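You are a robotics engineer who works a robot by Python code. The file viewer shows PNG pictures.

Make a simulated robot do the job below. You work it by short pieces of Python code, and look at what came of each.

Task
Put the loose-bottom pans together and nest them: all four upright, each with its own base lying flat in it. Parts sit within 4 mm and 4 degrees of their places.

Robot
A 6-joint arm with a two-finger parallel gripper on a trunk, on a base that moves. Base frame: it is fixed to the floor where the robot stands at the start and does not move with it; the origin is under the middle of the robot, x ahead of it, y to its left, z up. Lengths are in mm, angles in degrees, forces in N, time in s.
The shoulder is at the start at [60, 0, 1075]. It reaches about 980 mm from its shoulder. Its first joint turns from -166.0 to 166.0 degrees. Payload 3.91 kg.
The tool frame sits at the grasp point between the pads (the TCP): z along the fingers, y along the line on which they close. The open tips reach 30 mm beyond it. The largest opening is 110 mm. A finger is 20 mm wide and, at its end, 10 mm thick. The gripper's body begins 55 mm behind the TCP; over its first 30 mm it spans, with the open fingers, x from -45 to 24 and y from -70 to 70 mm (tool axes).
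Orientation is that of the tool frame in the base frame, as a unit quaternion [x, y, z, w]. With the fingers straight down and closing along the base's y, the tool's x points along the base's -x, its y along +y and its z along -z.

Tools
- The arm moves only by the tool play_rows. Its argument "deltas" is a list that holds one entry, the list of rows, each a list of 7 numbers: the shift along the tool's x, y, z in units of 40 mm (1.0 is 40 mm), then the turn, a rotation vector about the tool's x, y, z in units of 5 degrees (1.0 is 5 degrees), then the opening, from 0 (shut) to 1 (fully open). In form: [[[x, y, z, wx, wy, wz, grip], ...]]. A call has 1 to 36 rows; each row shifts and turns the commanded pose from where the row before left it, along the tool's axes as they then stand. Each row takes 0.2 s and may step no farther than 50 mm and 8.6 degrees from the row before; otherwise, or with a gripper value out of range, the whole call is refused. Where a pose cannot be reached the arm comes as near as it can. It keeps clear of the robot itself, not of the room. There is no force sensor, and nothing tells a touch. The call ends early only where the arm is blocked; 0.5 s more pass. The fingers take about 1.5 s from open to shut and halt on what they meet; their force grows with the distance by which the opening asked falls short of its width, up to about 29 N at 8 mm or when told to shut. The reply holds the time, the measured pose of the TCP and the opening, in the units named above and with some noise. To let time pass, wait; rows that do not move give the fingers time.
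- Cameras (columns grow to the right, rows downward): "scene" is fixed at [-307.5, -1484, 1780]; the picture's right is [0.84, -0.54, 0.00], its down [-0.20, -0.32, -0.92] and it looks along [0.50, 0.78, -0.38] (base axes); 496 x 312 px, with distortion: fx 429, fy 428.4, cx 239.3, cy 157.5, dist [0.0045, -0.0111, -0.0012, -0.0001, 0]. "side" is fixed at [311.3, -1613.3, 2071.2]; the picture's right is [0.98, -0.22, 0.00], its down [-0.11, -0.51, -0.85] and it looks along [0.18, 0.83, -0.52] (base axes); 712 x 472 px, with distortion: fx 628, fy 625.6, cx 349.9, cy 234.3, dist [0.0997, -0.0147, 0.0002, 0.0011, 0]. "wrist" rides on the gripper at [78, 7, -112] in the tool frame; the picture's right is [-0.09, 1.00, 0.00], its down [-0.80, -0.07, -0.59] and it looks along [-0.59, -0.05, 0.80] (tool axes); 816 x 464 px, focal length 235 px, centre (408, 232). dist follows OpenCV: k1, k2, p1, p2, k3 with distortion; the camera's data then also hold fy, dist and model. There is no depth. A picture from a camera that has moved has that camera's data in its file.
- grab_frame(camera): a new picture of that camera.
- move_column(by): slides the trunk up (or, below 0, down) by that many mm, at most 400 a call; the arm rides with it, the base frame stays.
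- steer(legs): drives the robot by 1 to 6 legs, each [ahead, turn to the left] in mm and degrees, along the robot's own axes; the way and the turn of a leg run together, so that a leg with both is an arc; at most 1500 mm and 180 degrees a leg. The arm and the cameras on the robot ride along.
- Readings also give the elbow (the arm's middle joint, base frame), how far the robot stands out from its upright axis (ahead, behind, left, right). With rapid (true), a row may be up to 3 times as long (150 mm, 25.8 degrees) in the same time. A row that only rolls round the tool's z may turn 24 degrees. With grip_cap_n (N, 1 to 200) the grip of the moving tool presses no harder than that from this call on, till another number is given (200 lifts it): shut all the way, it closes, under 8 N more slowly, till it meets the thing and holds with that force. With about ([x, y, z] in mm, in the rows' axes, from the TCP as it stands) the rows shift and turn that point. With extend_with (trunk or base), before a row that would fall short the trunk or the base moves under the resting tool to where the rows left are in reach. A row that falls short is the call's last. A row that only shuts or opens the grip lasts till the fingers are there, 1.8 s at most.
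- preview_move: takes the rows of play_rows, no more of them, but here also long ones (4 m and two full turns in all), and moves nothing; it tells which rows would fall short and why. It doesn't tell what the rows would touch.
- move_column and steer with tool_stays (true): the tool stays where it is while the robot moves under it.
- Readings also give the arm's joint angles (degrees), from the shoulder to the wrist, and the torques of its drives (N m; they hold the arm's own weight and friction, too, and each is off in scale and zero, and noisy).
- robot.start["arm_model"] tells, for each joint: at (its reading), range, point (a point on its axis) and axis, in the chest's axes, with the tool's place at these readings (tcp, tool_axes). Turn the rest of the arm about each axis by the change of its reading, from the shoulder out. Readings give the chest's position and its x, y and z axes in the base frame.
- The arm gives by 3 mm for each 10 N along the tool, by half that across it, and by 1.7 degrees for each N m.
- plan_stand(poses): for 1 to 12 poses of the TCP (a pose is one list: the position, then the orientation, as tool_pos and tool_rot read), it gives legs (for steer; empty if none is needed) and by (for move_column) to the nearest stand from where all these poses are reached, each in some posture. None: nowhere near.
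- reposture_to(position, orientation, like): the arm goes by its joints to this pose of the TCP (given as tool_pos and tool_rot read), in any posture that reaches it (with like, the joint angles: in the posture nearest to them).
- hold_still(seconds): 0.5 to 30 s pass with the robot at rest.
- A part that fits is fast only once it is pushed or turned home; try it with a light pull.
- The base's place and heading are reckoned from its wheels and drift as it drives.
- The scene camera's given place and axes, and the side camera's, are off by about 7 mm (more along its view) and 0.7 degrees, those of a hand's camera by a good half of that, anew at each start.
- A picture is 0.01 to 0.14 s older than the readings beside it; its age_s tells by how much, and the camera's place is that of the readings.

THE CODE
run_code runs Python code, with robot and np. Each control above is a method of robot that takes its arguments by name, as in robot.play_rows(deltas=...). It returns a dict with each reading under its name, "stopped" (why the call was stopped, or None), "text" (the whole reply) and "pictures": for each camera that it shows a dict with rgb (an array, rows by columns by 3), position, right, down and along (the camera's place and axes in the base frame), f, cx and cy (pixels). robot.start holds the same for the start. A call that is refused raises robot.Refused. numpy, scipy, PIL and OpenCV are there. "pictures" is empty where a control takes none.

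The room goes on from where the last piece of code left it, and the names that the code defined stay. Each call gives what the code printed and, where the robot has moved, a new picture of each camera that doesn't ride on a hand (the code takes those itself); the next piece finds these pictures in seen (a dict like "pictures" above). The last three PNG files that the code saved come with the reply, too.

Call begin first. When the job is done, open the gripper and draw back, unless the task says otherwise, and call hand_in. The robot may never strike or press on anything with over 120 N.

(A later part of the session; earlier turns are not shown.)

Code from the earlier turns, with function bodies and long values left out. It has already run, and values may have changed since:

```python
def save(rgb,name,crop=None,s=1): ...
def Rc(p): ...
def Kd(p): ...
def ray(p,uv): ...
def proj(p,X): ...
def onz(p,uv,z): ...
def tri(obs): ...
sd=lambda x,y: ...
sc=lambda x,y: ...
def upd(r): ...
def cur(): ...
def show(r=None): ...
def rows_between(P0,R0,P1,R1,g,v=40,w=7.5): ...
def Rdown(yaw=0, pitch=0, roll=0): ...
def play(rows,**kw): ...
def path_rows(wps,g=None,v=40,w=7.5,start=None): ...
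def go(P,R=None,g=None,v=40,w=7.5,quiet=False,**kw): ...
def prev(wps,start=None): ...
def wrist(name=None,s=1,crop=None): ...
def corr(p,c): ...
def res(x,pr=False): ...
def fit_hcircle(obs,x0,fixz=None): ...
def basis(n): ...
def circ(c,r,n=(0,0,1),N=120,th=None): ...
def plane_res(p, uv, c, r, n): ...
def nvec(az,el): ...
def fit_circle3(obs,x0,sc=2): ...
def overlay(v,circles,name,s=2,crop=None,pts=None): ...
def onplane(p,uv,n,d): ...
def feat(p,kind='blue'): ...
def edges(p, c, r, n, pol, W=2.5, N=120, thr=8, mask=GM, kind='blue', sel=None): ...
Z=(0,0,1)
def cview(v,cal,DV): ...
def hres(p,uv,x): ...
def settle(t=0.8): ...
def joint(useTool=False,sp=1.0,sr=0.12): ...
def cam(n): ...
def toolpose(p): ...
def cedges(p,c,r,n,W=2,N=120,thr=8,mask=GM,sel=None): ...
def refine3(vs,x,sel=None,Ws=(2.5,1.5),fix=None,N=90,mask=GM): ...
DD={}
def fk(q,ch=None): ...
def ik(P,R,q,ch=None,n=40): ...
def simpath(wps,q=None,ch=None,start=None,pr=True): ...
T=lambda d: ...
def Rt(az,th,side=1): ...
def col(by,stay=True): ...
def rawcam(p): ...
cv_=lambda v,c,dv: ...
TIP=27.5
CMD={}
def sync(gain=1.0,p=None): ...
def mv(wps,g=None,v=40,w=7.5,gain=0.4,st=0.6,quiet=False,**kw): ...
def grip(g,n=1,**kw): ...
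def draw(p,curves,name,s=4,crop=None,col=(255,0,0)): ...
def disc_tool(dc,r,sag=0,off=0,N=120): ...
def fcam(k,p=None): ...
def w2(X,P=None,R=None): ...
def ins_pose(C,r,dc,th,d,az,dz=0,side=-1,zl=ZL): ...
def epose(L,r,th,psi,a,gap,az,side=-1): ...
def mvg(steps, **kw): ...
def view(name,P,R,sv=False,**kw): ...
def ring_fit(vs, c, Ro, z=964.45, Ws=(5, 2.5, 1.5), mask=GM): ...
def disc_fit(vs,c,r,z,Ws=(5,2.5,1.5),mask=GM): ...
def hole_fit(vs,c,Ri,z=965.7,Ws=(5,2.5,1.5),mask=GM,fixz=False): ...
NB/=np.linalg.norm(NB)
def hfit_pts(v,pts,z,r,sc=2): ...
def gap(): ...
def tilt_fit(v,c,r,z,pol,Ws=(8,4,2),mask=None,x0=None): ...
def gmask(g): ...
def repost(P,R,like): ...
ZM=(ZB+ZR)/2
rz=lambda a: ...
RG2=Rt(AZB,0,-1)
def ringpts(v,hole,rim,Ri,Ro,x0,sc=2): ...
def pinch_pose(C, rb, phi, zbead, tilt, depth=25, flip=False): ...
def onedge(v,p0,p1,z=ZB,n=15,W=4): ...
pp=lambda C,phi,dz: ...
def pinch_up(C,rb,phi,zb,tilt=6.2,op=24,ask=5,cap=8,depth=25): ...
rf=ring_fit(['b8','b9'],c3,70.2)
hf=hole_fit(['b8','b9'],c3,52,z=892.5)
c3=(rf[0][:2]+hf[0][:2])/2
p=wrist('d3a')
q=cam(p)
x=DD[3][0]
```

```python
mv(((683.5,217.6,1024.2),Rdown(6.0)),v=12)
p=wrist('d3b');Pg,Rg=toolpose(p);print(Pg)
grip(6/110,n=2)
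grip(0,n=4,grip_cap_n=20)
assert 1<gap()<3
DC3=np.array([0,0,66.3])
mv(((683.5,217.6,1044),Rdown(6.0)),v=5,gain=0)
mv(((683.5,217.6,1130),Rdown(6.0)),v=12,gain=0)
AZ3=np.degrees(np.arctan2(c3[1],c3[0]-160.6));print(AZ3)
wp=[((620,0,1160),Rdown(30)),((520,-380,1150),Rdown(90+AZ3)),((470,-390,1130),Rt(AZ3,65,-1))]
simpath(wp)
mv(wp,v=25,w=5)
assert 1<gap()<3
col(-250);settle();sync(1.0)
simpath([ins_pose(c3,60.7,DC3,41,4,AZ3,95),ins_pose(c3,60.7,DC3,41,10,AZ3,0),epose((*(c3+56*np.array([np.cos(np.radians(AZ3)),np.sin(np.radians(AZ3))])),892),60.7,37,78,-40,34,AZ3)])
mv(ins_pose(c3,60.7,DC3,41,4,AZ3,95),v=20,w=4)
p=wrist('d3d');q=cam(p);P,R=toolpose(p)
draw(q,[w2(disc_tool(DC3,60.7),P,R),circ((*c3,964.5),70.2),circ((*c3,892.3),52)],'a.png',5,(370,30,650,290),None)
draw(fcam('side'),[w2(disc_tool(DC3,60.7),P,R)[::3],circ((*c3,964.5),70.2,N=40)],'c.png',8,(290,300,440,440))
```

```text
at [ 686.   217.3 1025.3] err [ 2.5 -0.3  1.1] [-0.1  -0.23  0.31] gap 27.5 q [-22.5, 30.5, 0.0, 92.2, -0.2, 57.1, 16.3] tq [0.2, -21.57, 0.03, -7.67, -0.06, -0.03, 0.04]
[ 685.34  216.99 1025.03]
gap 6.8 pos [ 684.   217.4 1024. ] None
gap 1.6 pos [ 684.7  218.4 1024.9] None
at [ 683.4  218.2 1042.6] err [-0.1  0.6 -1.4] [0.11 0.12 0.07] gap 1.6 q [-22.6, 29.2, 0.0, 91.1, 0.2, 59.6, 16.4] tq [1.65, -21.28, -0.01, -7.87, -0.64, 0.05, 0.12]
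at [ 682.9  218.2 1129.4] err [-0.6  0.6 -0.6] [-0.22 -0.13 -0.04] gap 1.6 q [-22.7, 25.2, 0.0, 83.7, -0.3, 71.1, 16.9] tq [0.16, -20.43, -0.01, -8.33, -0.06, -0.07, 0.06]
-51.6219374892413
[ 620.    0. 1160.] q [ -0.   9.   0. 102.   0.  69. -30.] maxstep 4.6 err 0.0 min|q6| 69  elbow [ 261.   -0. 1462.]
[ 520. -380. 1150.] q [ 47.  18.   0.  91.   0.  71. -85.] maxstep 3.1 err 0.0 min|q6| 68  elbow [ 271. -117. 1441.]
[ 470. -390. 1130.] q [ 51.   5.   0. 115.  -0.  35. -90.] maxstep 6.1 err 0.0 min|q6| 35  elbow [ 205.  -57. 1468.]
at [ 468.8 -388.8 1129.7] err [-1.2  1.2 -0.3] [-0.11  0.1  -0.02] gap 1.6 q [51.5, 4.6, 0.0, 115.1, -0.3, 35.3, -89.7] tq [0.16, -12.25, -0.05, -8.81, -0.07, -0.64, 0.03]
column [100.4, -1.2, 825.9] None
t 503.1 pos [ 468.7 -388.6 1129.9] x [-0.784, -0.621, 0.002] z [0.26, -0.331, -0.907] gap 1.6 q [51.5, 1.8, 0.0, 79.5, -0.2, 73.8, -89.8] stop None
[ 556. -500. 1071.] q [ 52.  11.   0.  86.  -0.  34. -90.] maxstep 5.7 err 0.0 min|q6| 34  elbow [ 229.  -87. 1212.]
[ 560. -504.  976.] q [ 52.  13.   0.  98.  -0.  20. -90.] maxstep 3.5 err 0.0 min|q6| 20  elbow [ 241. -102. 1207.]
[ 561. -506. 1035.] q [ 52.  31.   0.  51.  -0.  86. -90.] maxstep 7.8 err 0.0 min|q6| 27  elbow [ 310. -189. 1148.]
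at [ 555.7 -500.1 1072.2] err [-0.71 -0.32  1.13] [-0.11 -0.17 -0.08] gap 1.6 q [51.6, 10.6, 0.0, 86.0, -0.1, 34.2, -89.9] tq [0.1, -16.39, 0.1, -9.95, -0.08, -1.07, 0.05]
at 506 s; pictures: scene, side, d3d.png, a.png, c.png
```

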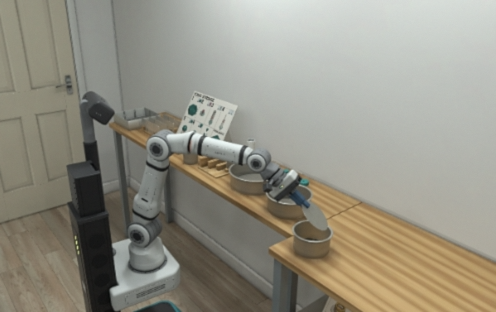

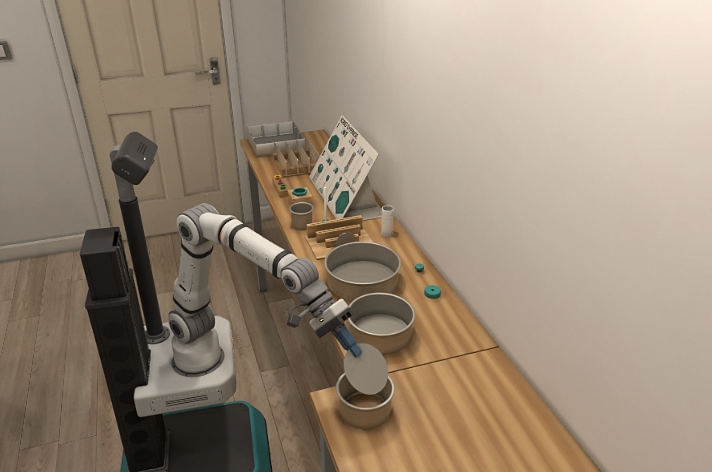

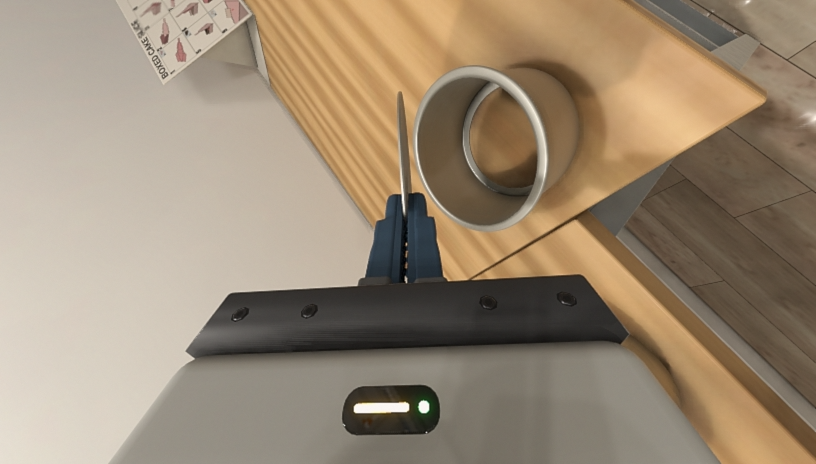

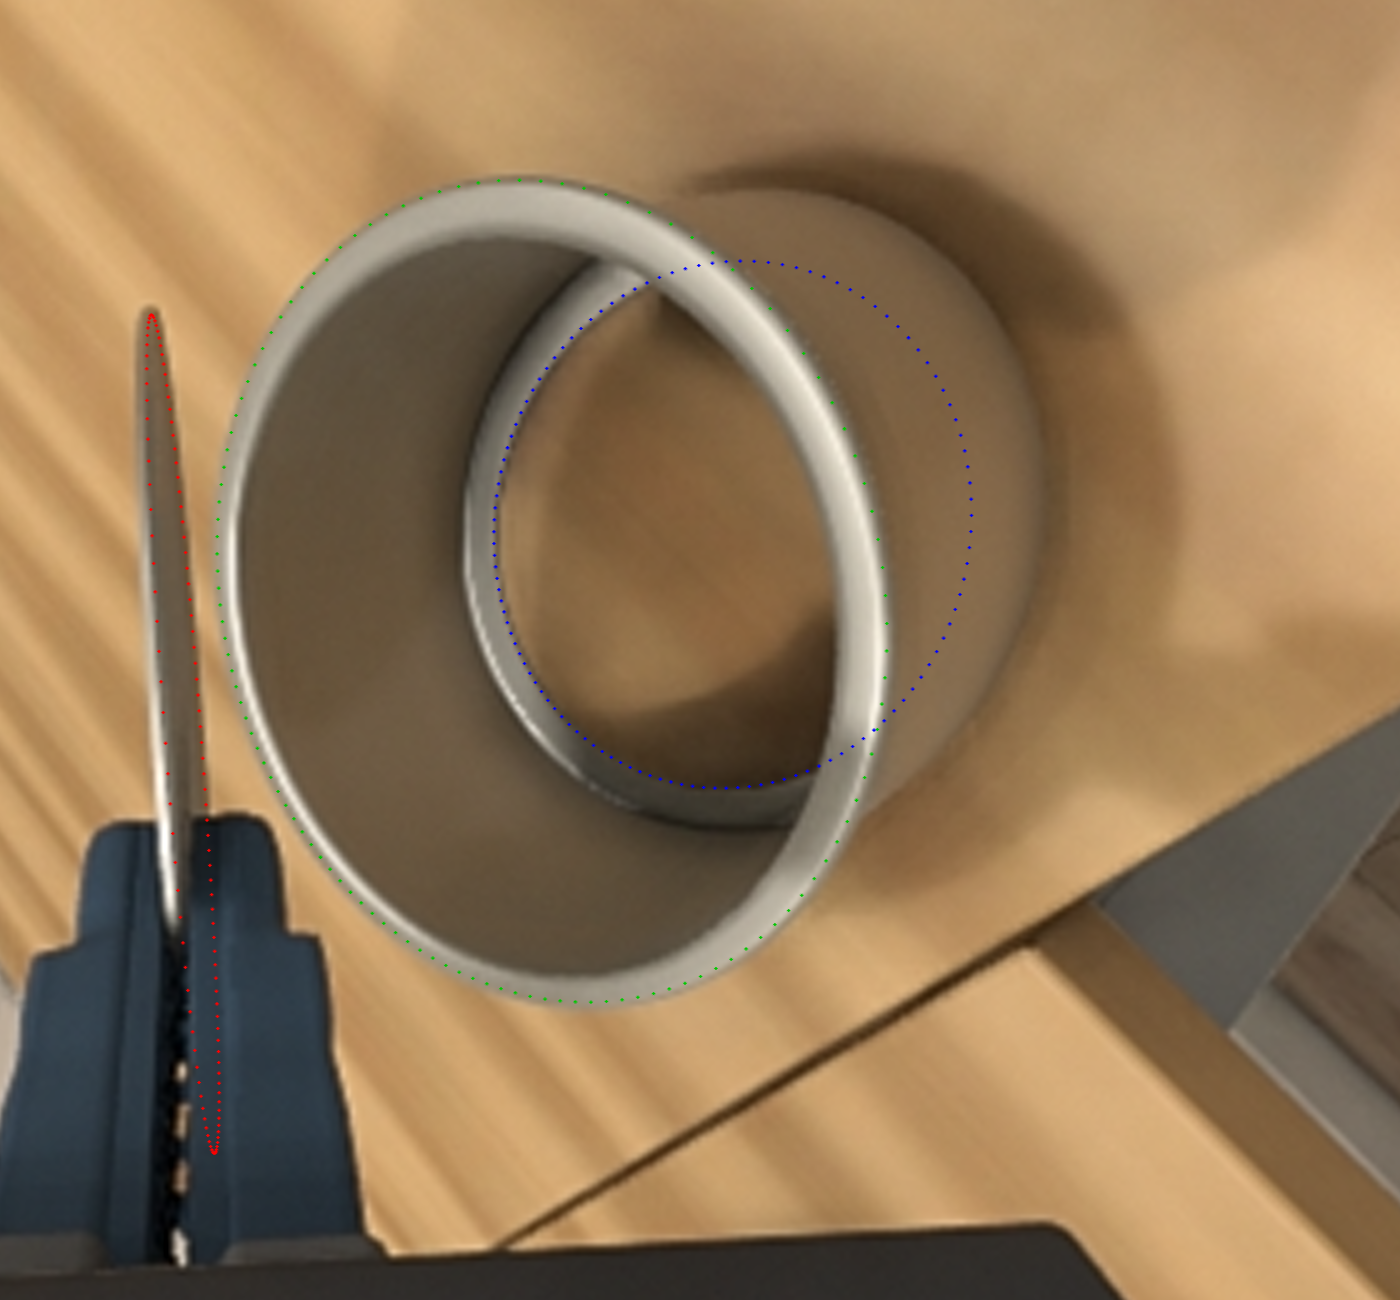

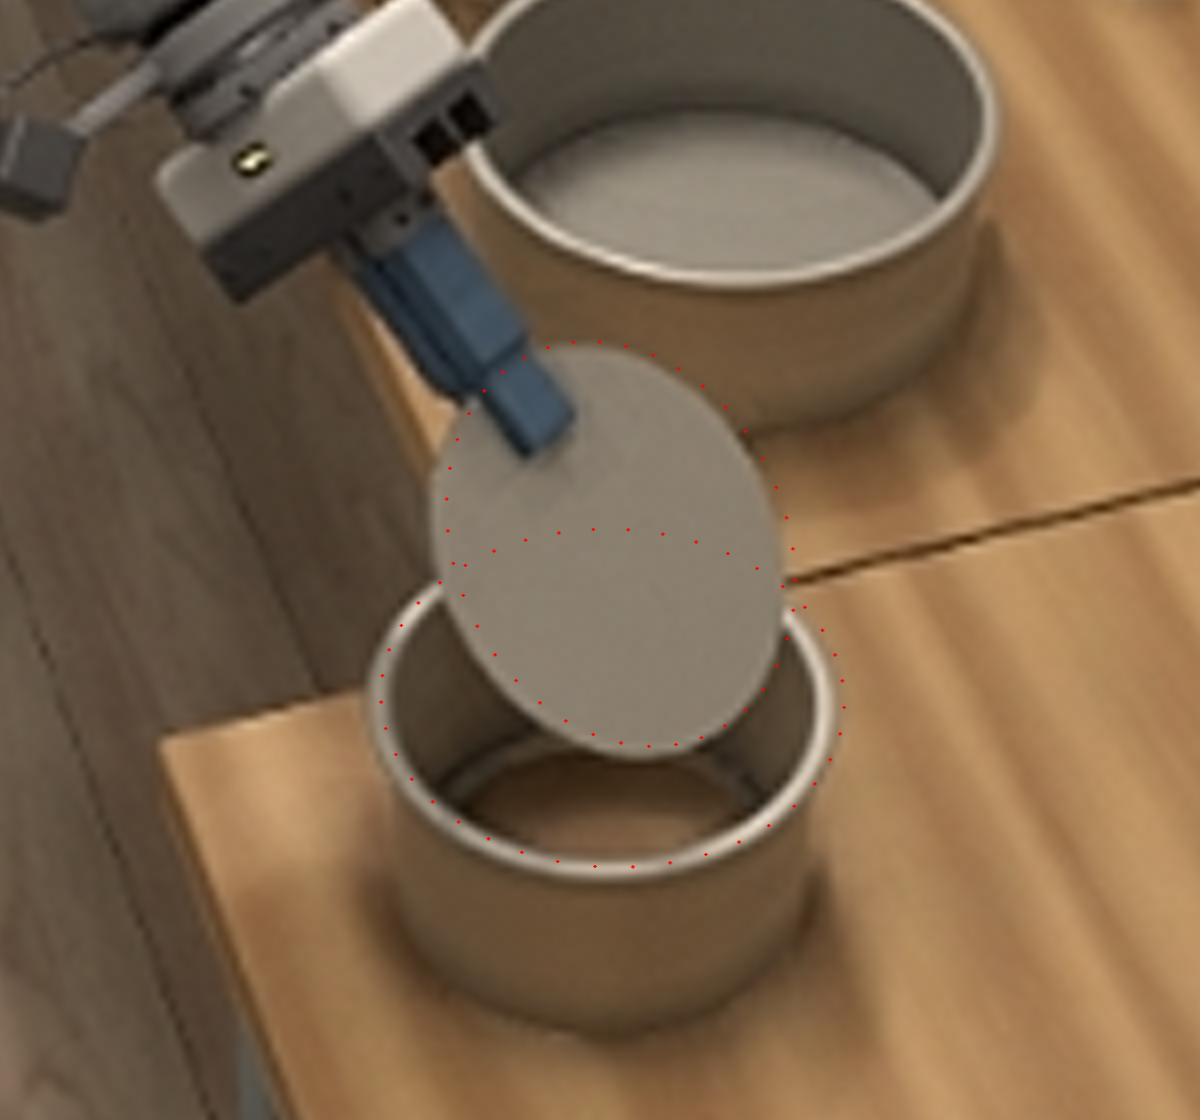

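```python
DC3=np.array([0.8,0,66.5])
mv(ins_pose(c3,60.7,DC3,41,3,AZ3,80),v=8,w=3)
mv(ins_pose(c3,60.7,DC3,41,3,AZ3,45),v=5,w=3,gain=0.3)
mv(ins_pose(c3,60.7,DC3,40,5,AZ3,18),v=4,w=3,gain=0.2)
mv(ins_pose(c3,60.7,DC3,40,9.5,AZ3,4),v=2.5,w=3,gain=0)
p=wrist('d3e');q=cam(p);P,R=toolpose(p)
X=w2(disc_tool(DC3,60.7),P,R);lo=X[X[:,2].argmin()];print('lowest',lo,np.linalg.norm(lo[:2]-c3))
draw(q,[X,circ((*c3,964.5),70.2),circ((*c3,892.3),52)],'a.png',5,(320,30,600,290),None)
```

```text
at [ 557.  -498.3 1057.5] err [0.68 0.08 1.29] [-0.11 -0.17 -0.08] gap 1.6 q [51.4, 10.6, 0.0, 88.3, -0.3, 31.8, -89.6] tq [0.16, -16.32, 0.14, -9.76, -0.09, -1.12, 0.02]
at [ 555.5 -498.2 1021.2] err [-0.82  0.18 -0.01] [-0.11 -0.17 -0.08] gap 1.6 q [51.5, 11.1, 0.0, 93.1, -0.4, 26.5, -89.5] tq [0.29, -16.44, -0.06, -9.68, -0.08, -1.12, 0.03]
at [ 558.5 -501.2  992.5] err [ 1.41 -1.84 -0.03] [-0.02  0.1  -0.03] gap 1.6 q [51.5, 12.0, 0.0, 96.9, -0.4, 21.3, -89.5] tq [0.25, -16.52, 0.03, -9.48, -0.06, -1.13, 0.03]
at [ 559.7 -502.8  978. ] err [-0.19  0.08 -0.53] [-0.02  0.1  -0.03] gap 1.6 q [51.5, 12.9, 0.0, 97.8, -0.5, 19.4, -89.4] tq [0.25, -16.86, 0.01, -9.61, -0.1, -1.13, 0.04]
lowest [ 618.97 -579.43  896.1 ] 55.243799352927084
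at 515 s; pictures: scene, side, d3e.png, a.png
```

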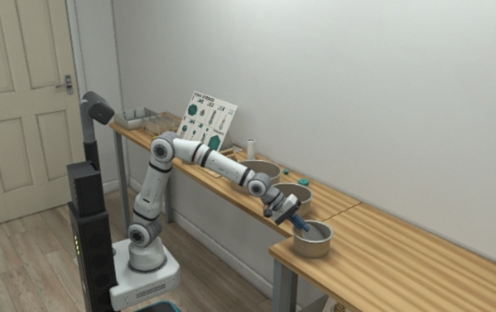

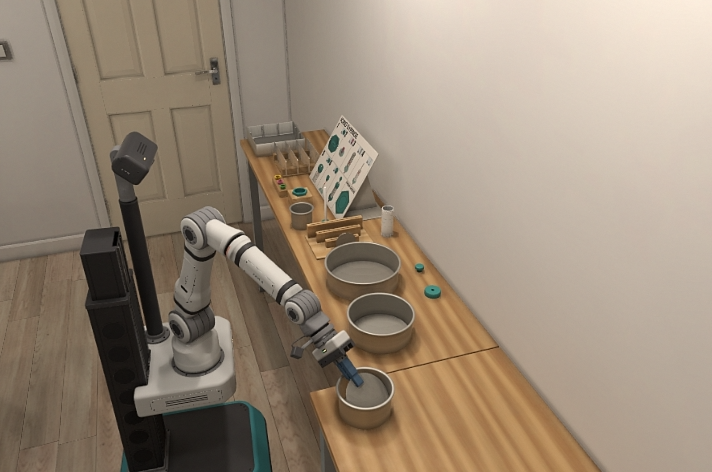

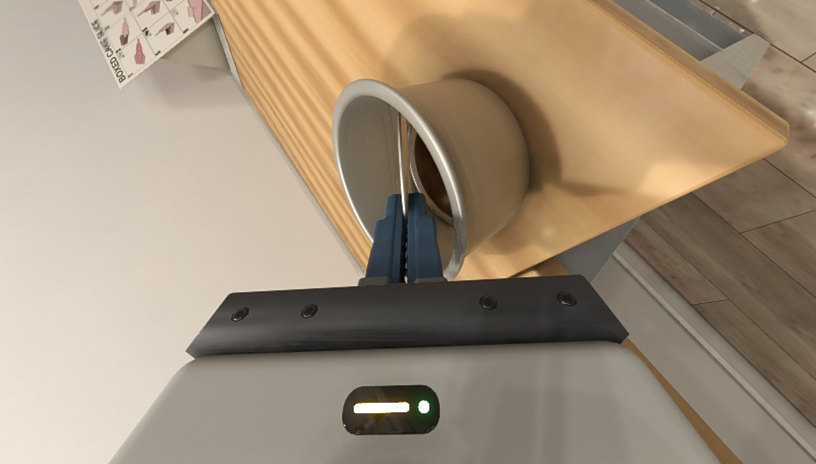

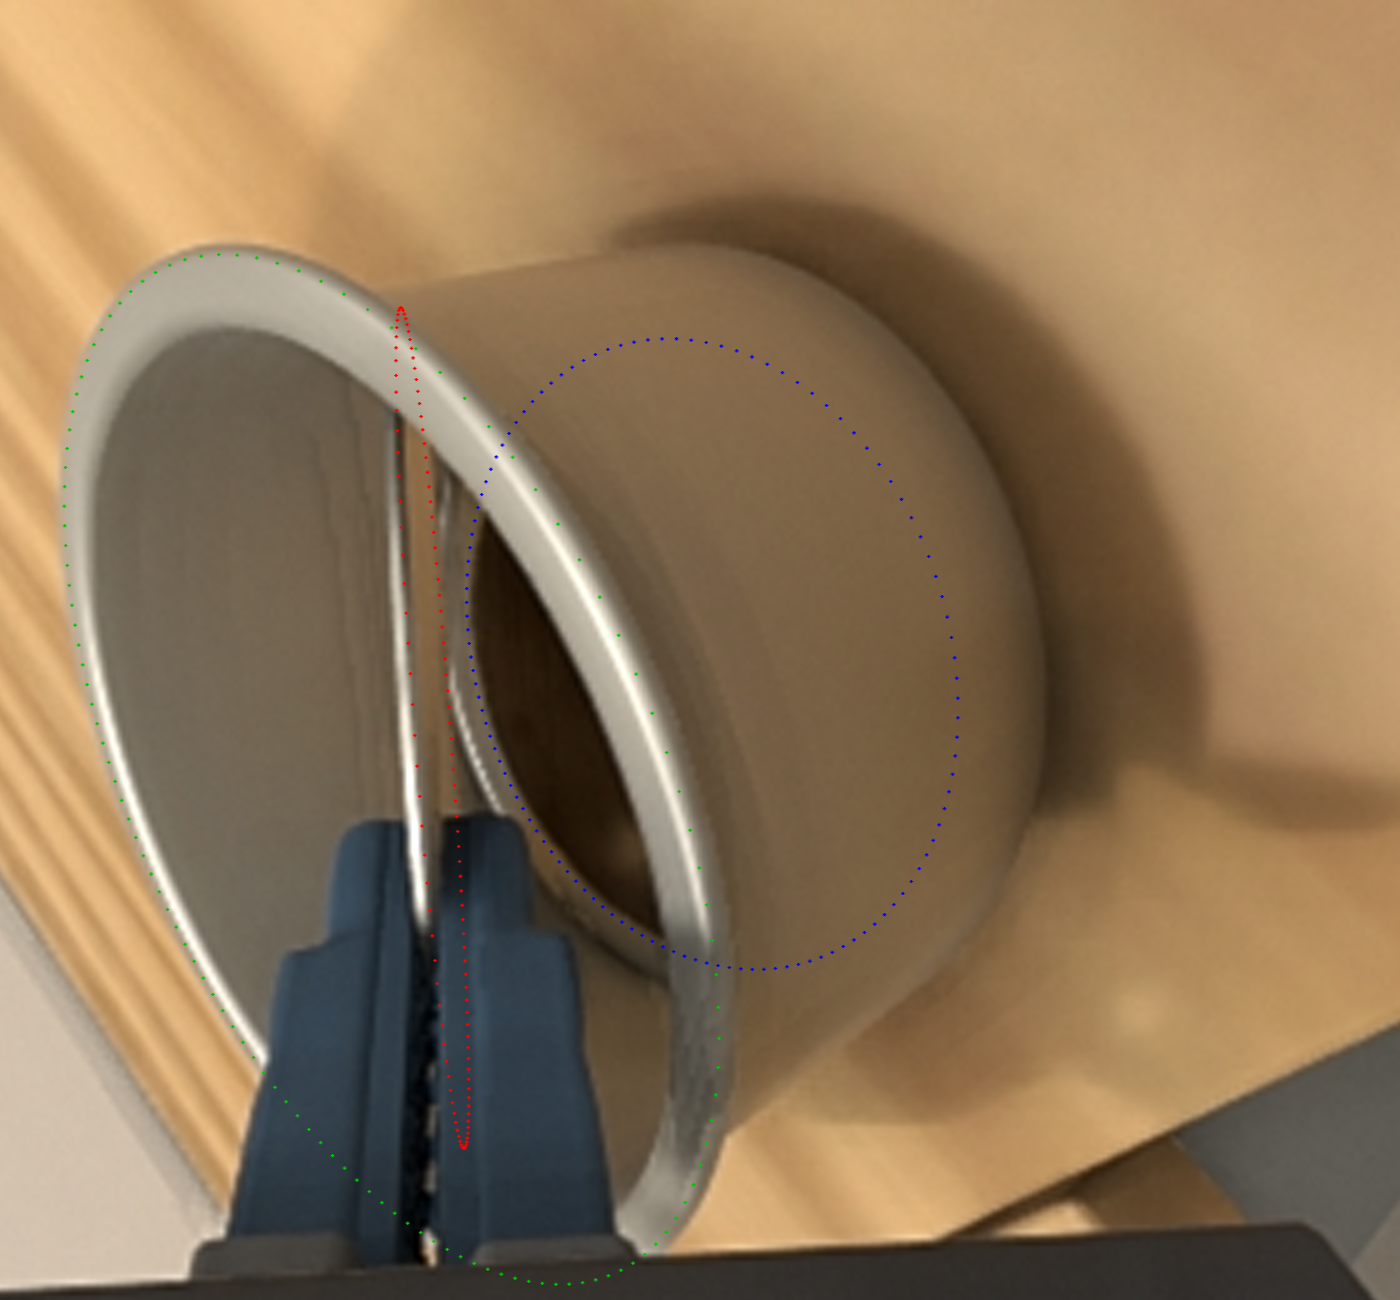

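```python
p0=ring_fit(['d3e'],c3,70.2,Ws=(3,1.5),mask=gmask(2))[0];print(p0)
mv(ins_pose(c3,60.7,DC3,40,11.5,AZ3,2.5),v=1,w=3,gain=0)
mv(ins_pose(c3,60.7,DC3,40,11.5,AZ3,0.8),v=1,w=3,gain=0)
p=wrist('d3f');print(ring_fit(['d3f'],c3,70.2,Ws=(3,1.5),mask=gmask(2))[0])
L3=CMD['P']+CMD['R']@np.array([0,0.8,DC3[2]+60.7]);print(L3);a3=TIP+60.7-DC3[2]
mvg([(epose(L3,60.7,39.5,41,a3,9,AZ3),9)])
mvg([(epose(L3,60.7,39.5,41+(g-9)*0.5,a3,g,AZ3),g) for g in (15,21,27,34)])
p=wrist('d3g')
mvg([(epose(L3,60.7,39.5-(ps-54)/24*2,ps,a3,34,AZ3),34) for ps in np.arange(57,79,3.5)])
p=wrist('d3h',2)
```

```text
[ 586.93 -536.54  962.9 ]
at [ 561.1 -503.6  977.5] err [-0.03  0.85  0.47] [-0.02  0.1  -0.03] gap 1.6 q [51.4, 13.1, 0.0, 97.8, -0.6, 19.2, -89.3] tq [0.17, -16.99, 0.16, -9.29, -0.12, -1.13, 0.05]
at [ 559.7 -504.   975.2] err [-1.43  0.45 -0.13] [-0.02  0.1  -0.03] gap 1.6 q [51.5, 13.3, 0.0, 97.9, -0.4, 19.0, -89.5] tq [0.36, -17.06, 0.11, -9.69, -0.09, -1.19, 0.01]
[ 586.81 -537.53  963.64]
[ 621.31 -580.44  892.95]
at [ 561.6 -505.2  977.2] err [-0.66  0.68 -0.17] gap 9.1 tq [0.29, -16.96, 0.08, -9.2, -0.09, -1.06, 0.03] None
at [ 568.1 -515.1  985.3] err [-1.39 -0.09  0.35] gap 34.5 tq [0.22, -19.21, 0.11, -9.06, -0.11, -0.91, 0.04] None
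at [ 569.9 -517.9  975.7] err [-1.19 -0.88 -0.36] gap 34.5 tq [0.06, -23.34, 0.11, -8.41, -0.12, -0.47, 0.05] None
at 525 s; pictures: scene, side, d3f.png, d3g.png, d3h.png
```

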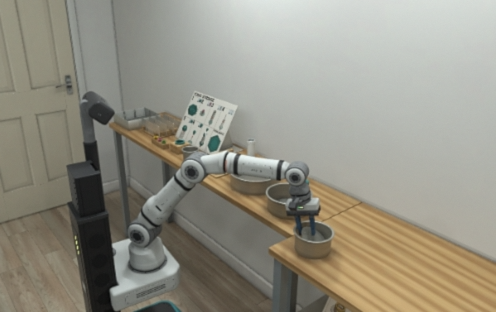

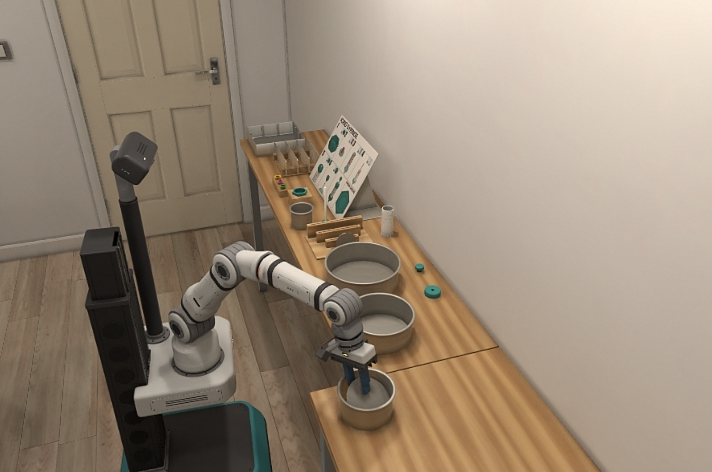

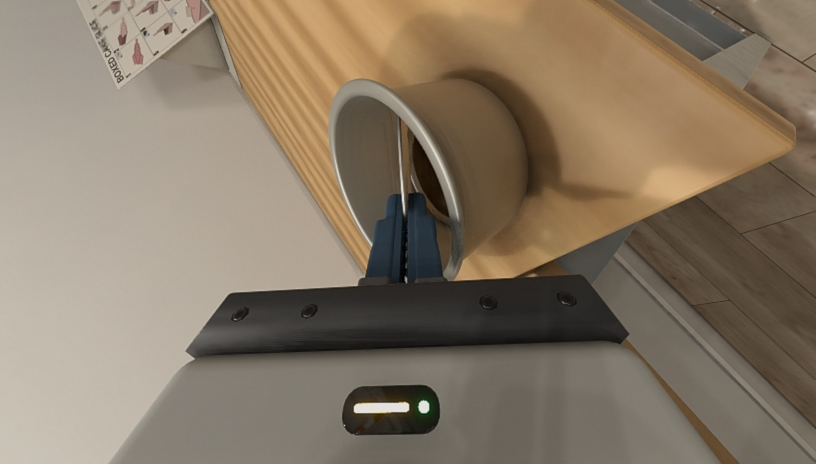

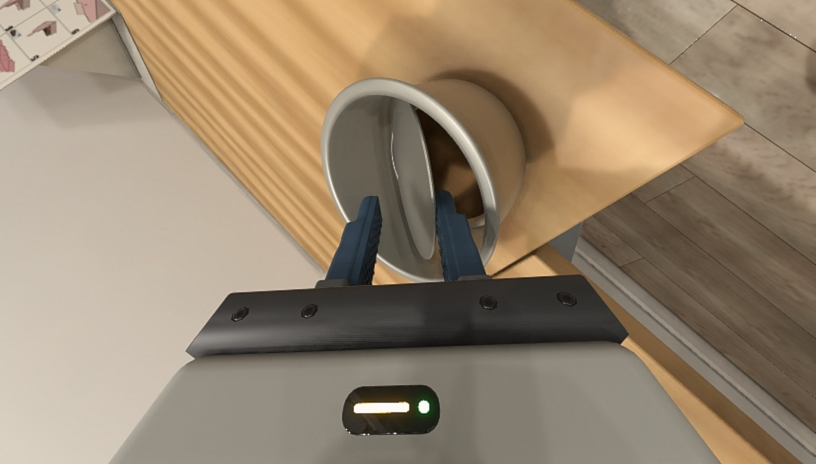

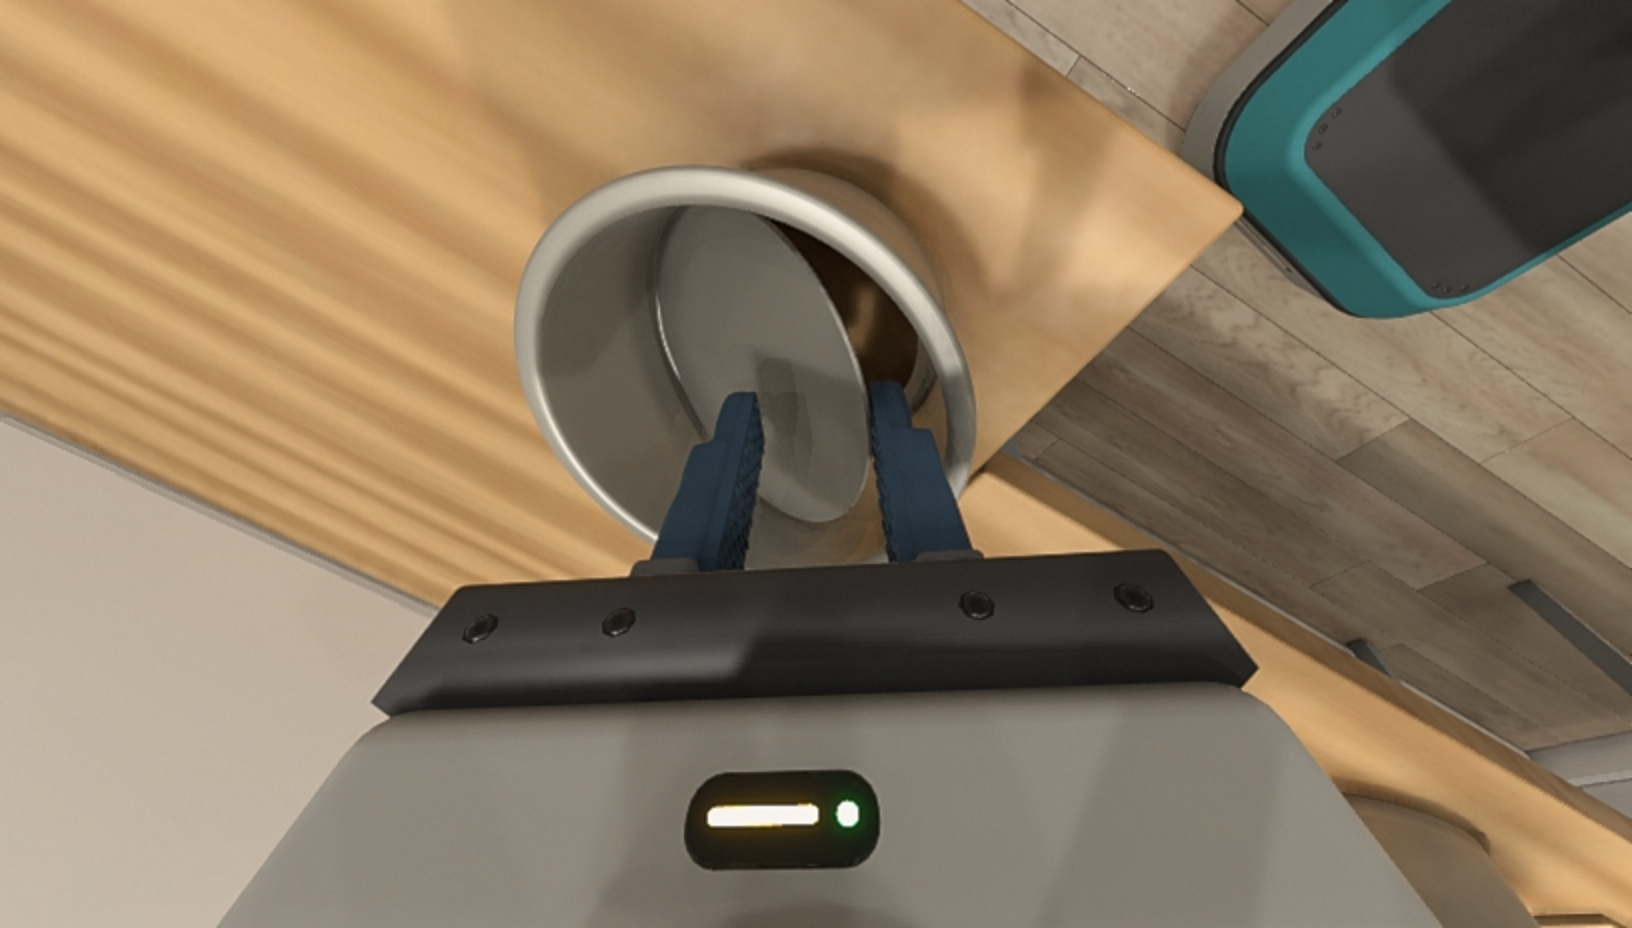

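```python
print(ring_fit(['d3h'],c3+[3,-4],70.2,Ws=(8,4,1.5),mask=gmask(34))[0])
mvg([(epose(L3,60.7,37.5-(22-a)*0.12,78,a,34,AZ3),34) for a in (18,14,10,6,2,-2,-6,-10)],v=2.5)
mv((CMD['P']+np.array([-10,12,35]),None),v=10)
p=wrist('d3i')
mv(((500,-430,1090),Rt(AZ3,78,-1)),g=1.0)
col(250);settle();sync(1.0)
view('c1',(570,-510,1080),Rdown(-70),grip_cap_n=29)
view('c2',(605,-525,1080),Rdown(-10))
rf=ring_fit(['c1','c2'],c3+[4,-5],70.2,Ws=(8,3,1.5));print('ring3',rf);c3=rf[0][:2]
print('disc3',disc_fit(['c1','c2'],c3,60.7,894))
overlay('c2',[((*c3,964.5),70.2,Z),((*c3,894),60.7,Z)],'a.png',5,(290,30,510,240))
```

```text
[ 586.98 -540.77  963.43]
at [ 564.  -507.2 1000.3] err [-0.06  0.95 -0.16] gap 34.4 tq [0.1, -22.21, 0.05, -8.52, -0.08, -0.33, 0.04] None
at [ 552.5 -496.5 1034.8] err [-1.56 -0.35 -0.66] [ 0.07 -0.31 -0.06] gap 34.4 q [51.7, 28.8, 0.0, 54.9, 0.2, 84.2, -90.0] tq [0.25, -21.26, -0.04, -8.46, -0.09, -0.33, 0.05]
at [ 499.8 -430.3 1091.2] err [-0.2 -0.3  1.2] [-0.05  0.39 -0.01] gap 110.0 q [51.4, 15.8, 0.0, 65.8, -0.4, 86.6, -89.8] tq [0.13, -16.46, 0.09, -8.57, -0.1, -0.34, 0.06]
column [99.7, -0.1, 1073.4] None
t 536.5 pos [ 499.8 -429.1 1089.2] x [-0.783, -0.622, 0.006] z [0.123, -0.164, -0.979] gap 110.0 q [51.4, 18.9, 0.0, 100.5, -0.5, 48.9, -89.5] stop None
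ring3 (array([ 586.79, -540.01,  964.2 ]), np.float64(0.30783652567779574), 345)
disc3 (array([ 587.52, -540.51,  895.68,    0.3 ,   -1.91]), np.float64(0.1492889546454623), 155)
at 544 s; pictures: scene, side, d3i.png, a.png
```

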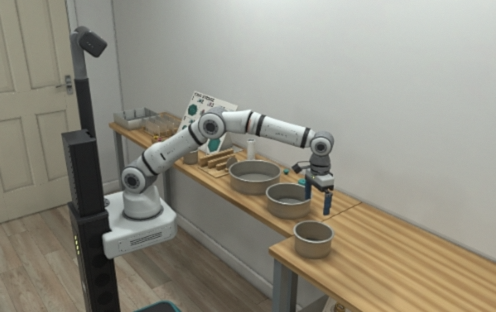

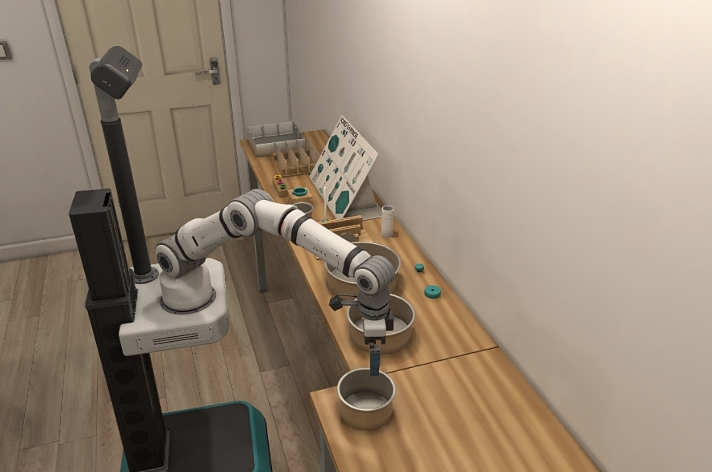

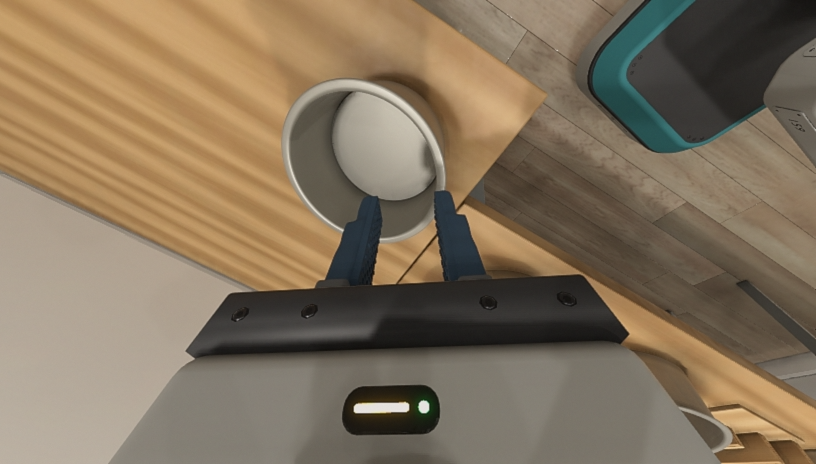

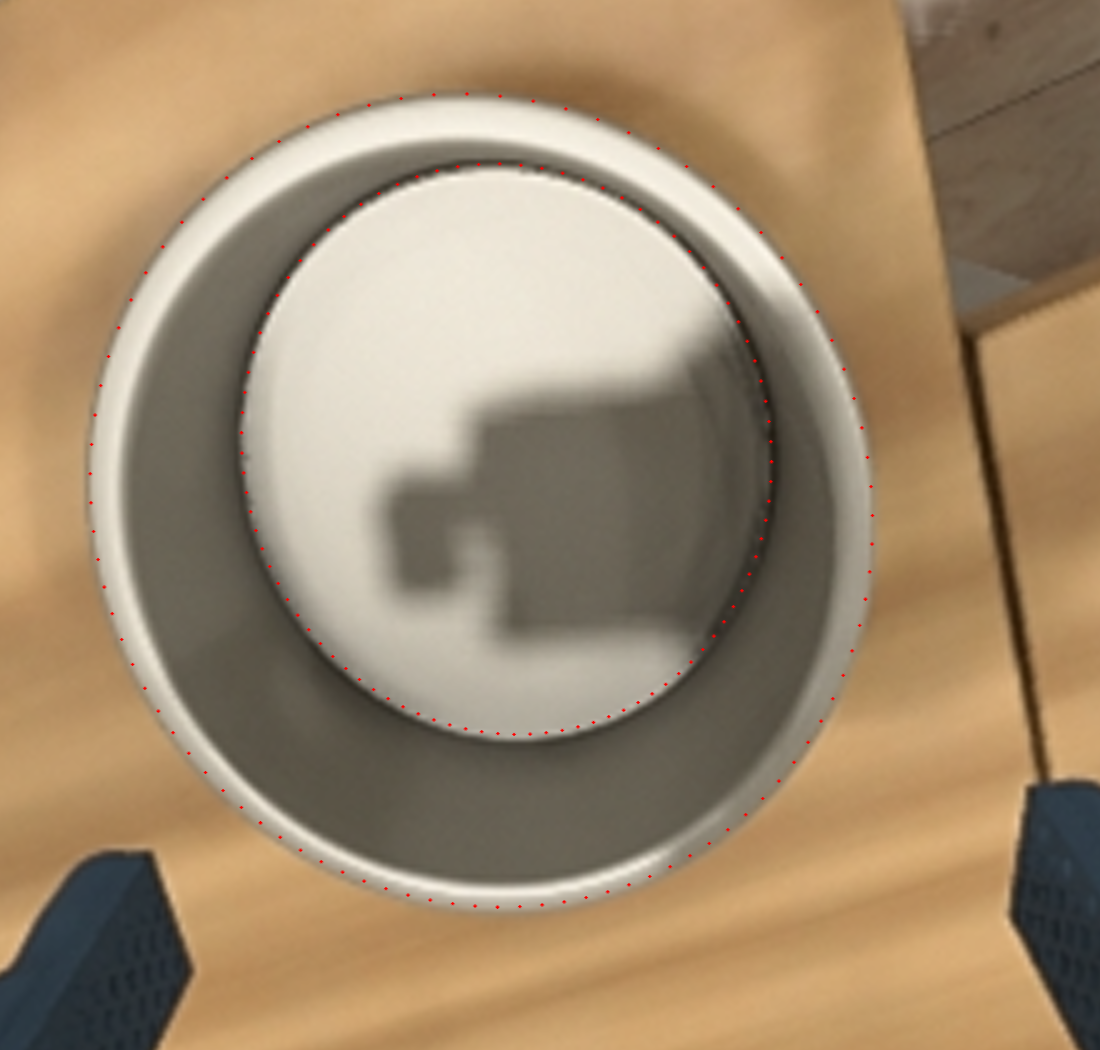

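```python
mv([((600,-300,1130),Rdown(-20)),((620,50,1110),Rdown(6))])
view('e1',(600,130,1050),Rdown(6),True)
view('e2',(640,130,1060),Rdown(60),True)
view('e3',(575,385,1095),Rdown(6),True)
```

```text
at [ 617.2   50.3 1111.5] err [-2.8  0.3  1.5] [ 0.34  0.02 -0.16] gap 110.0 q [-6.1, 11.3, 0.0, 106.7, 0.2, 61.9, 0.2] tq [0.36, -14.67, 0.11, -7.82, -0.06, -0.06, 0.05]
at 556 s; pictures: scene, side, e1.png, e2.png, e3.png
```

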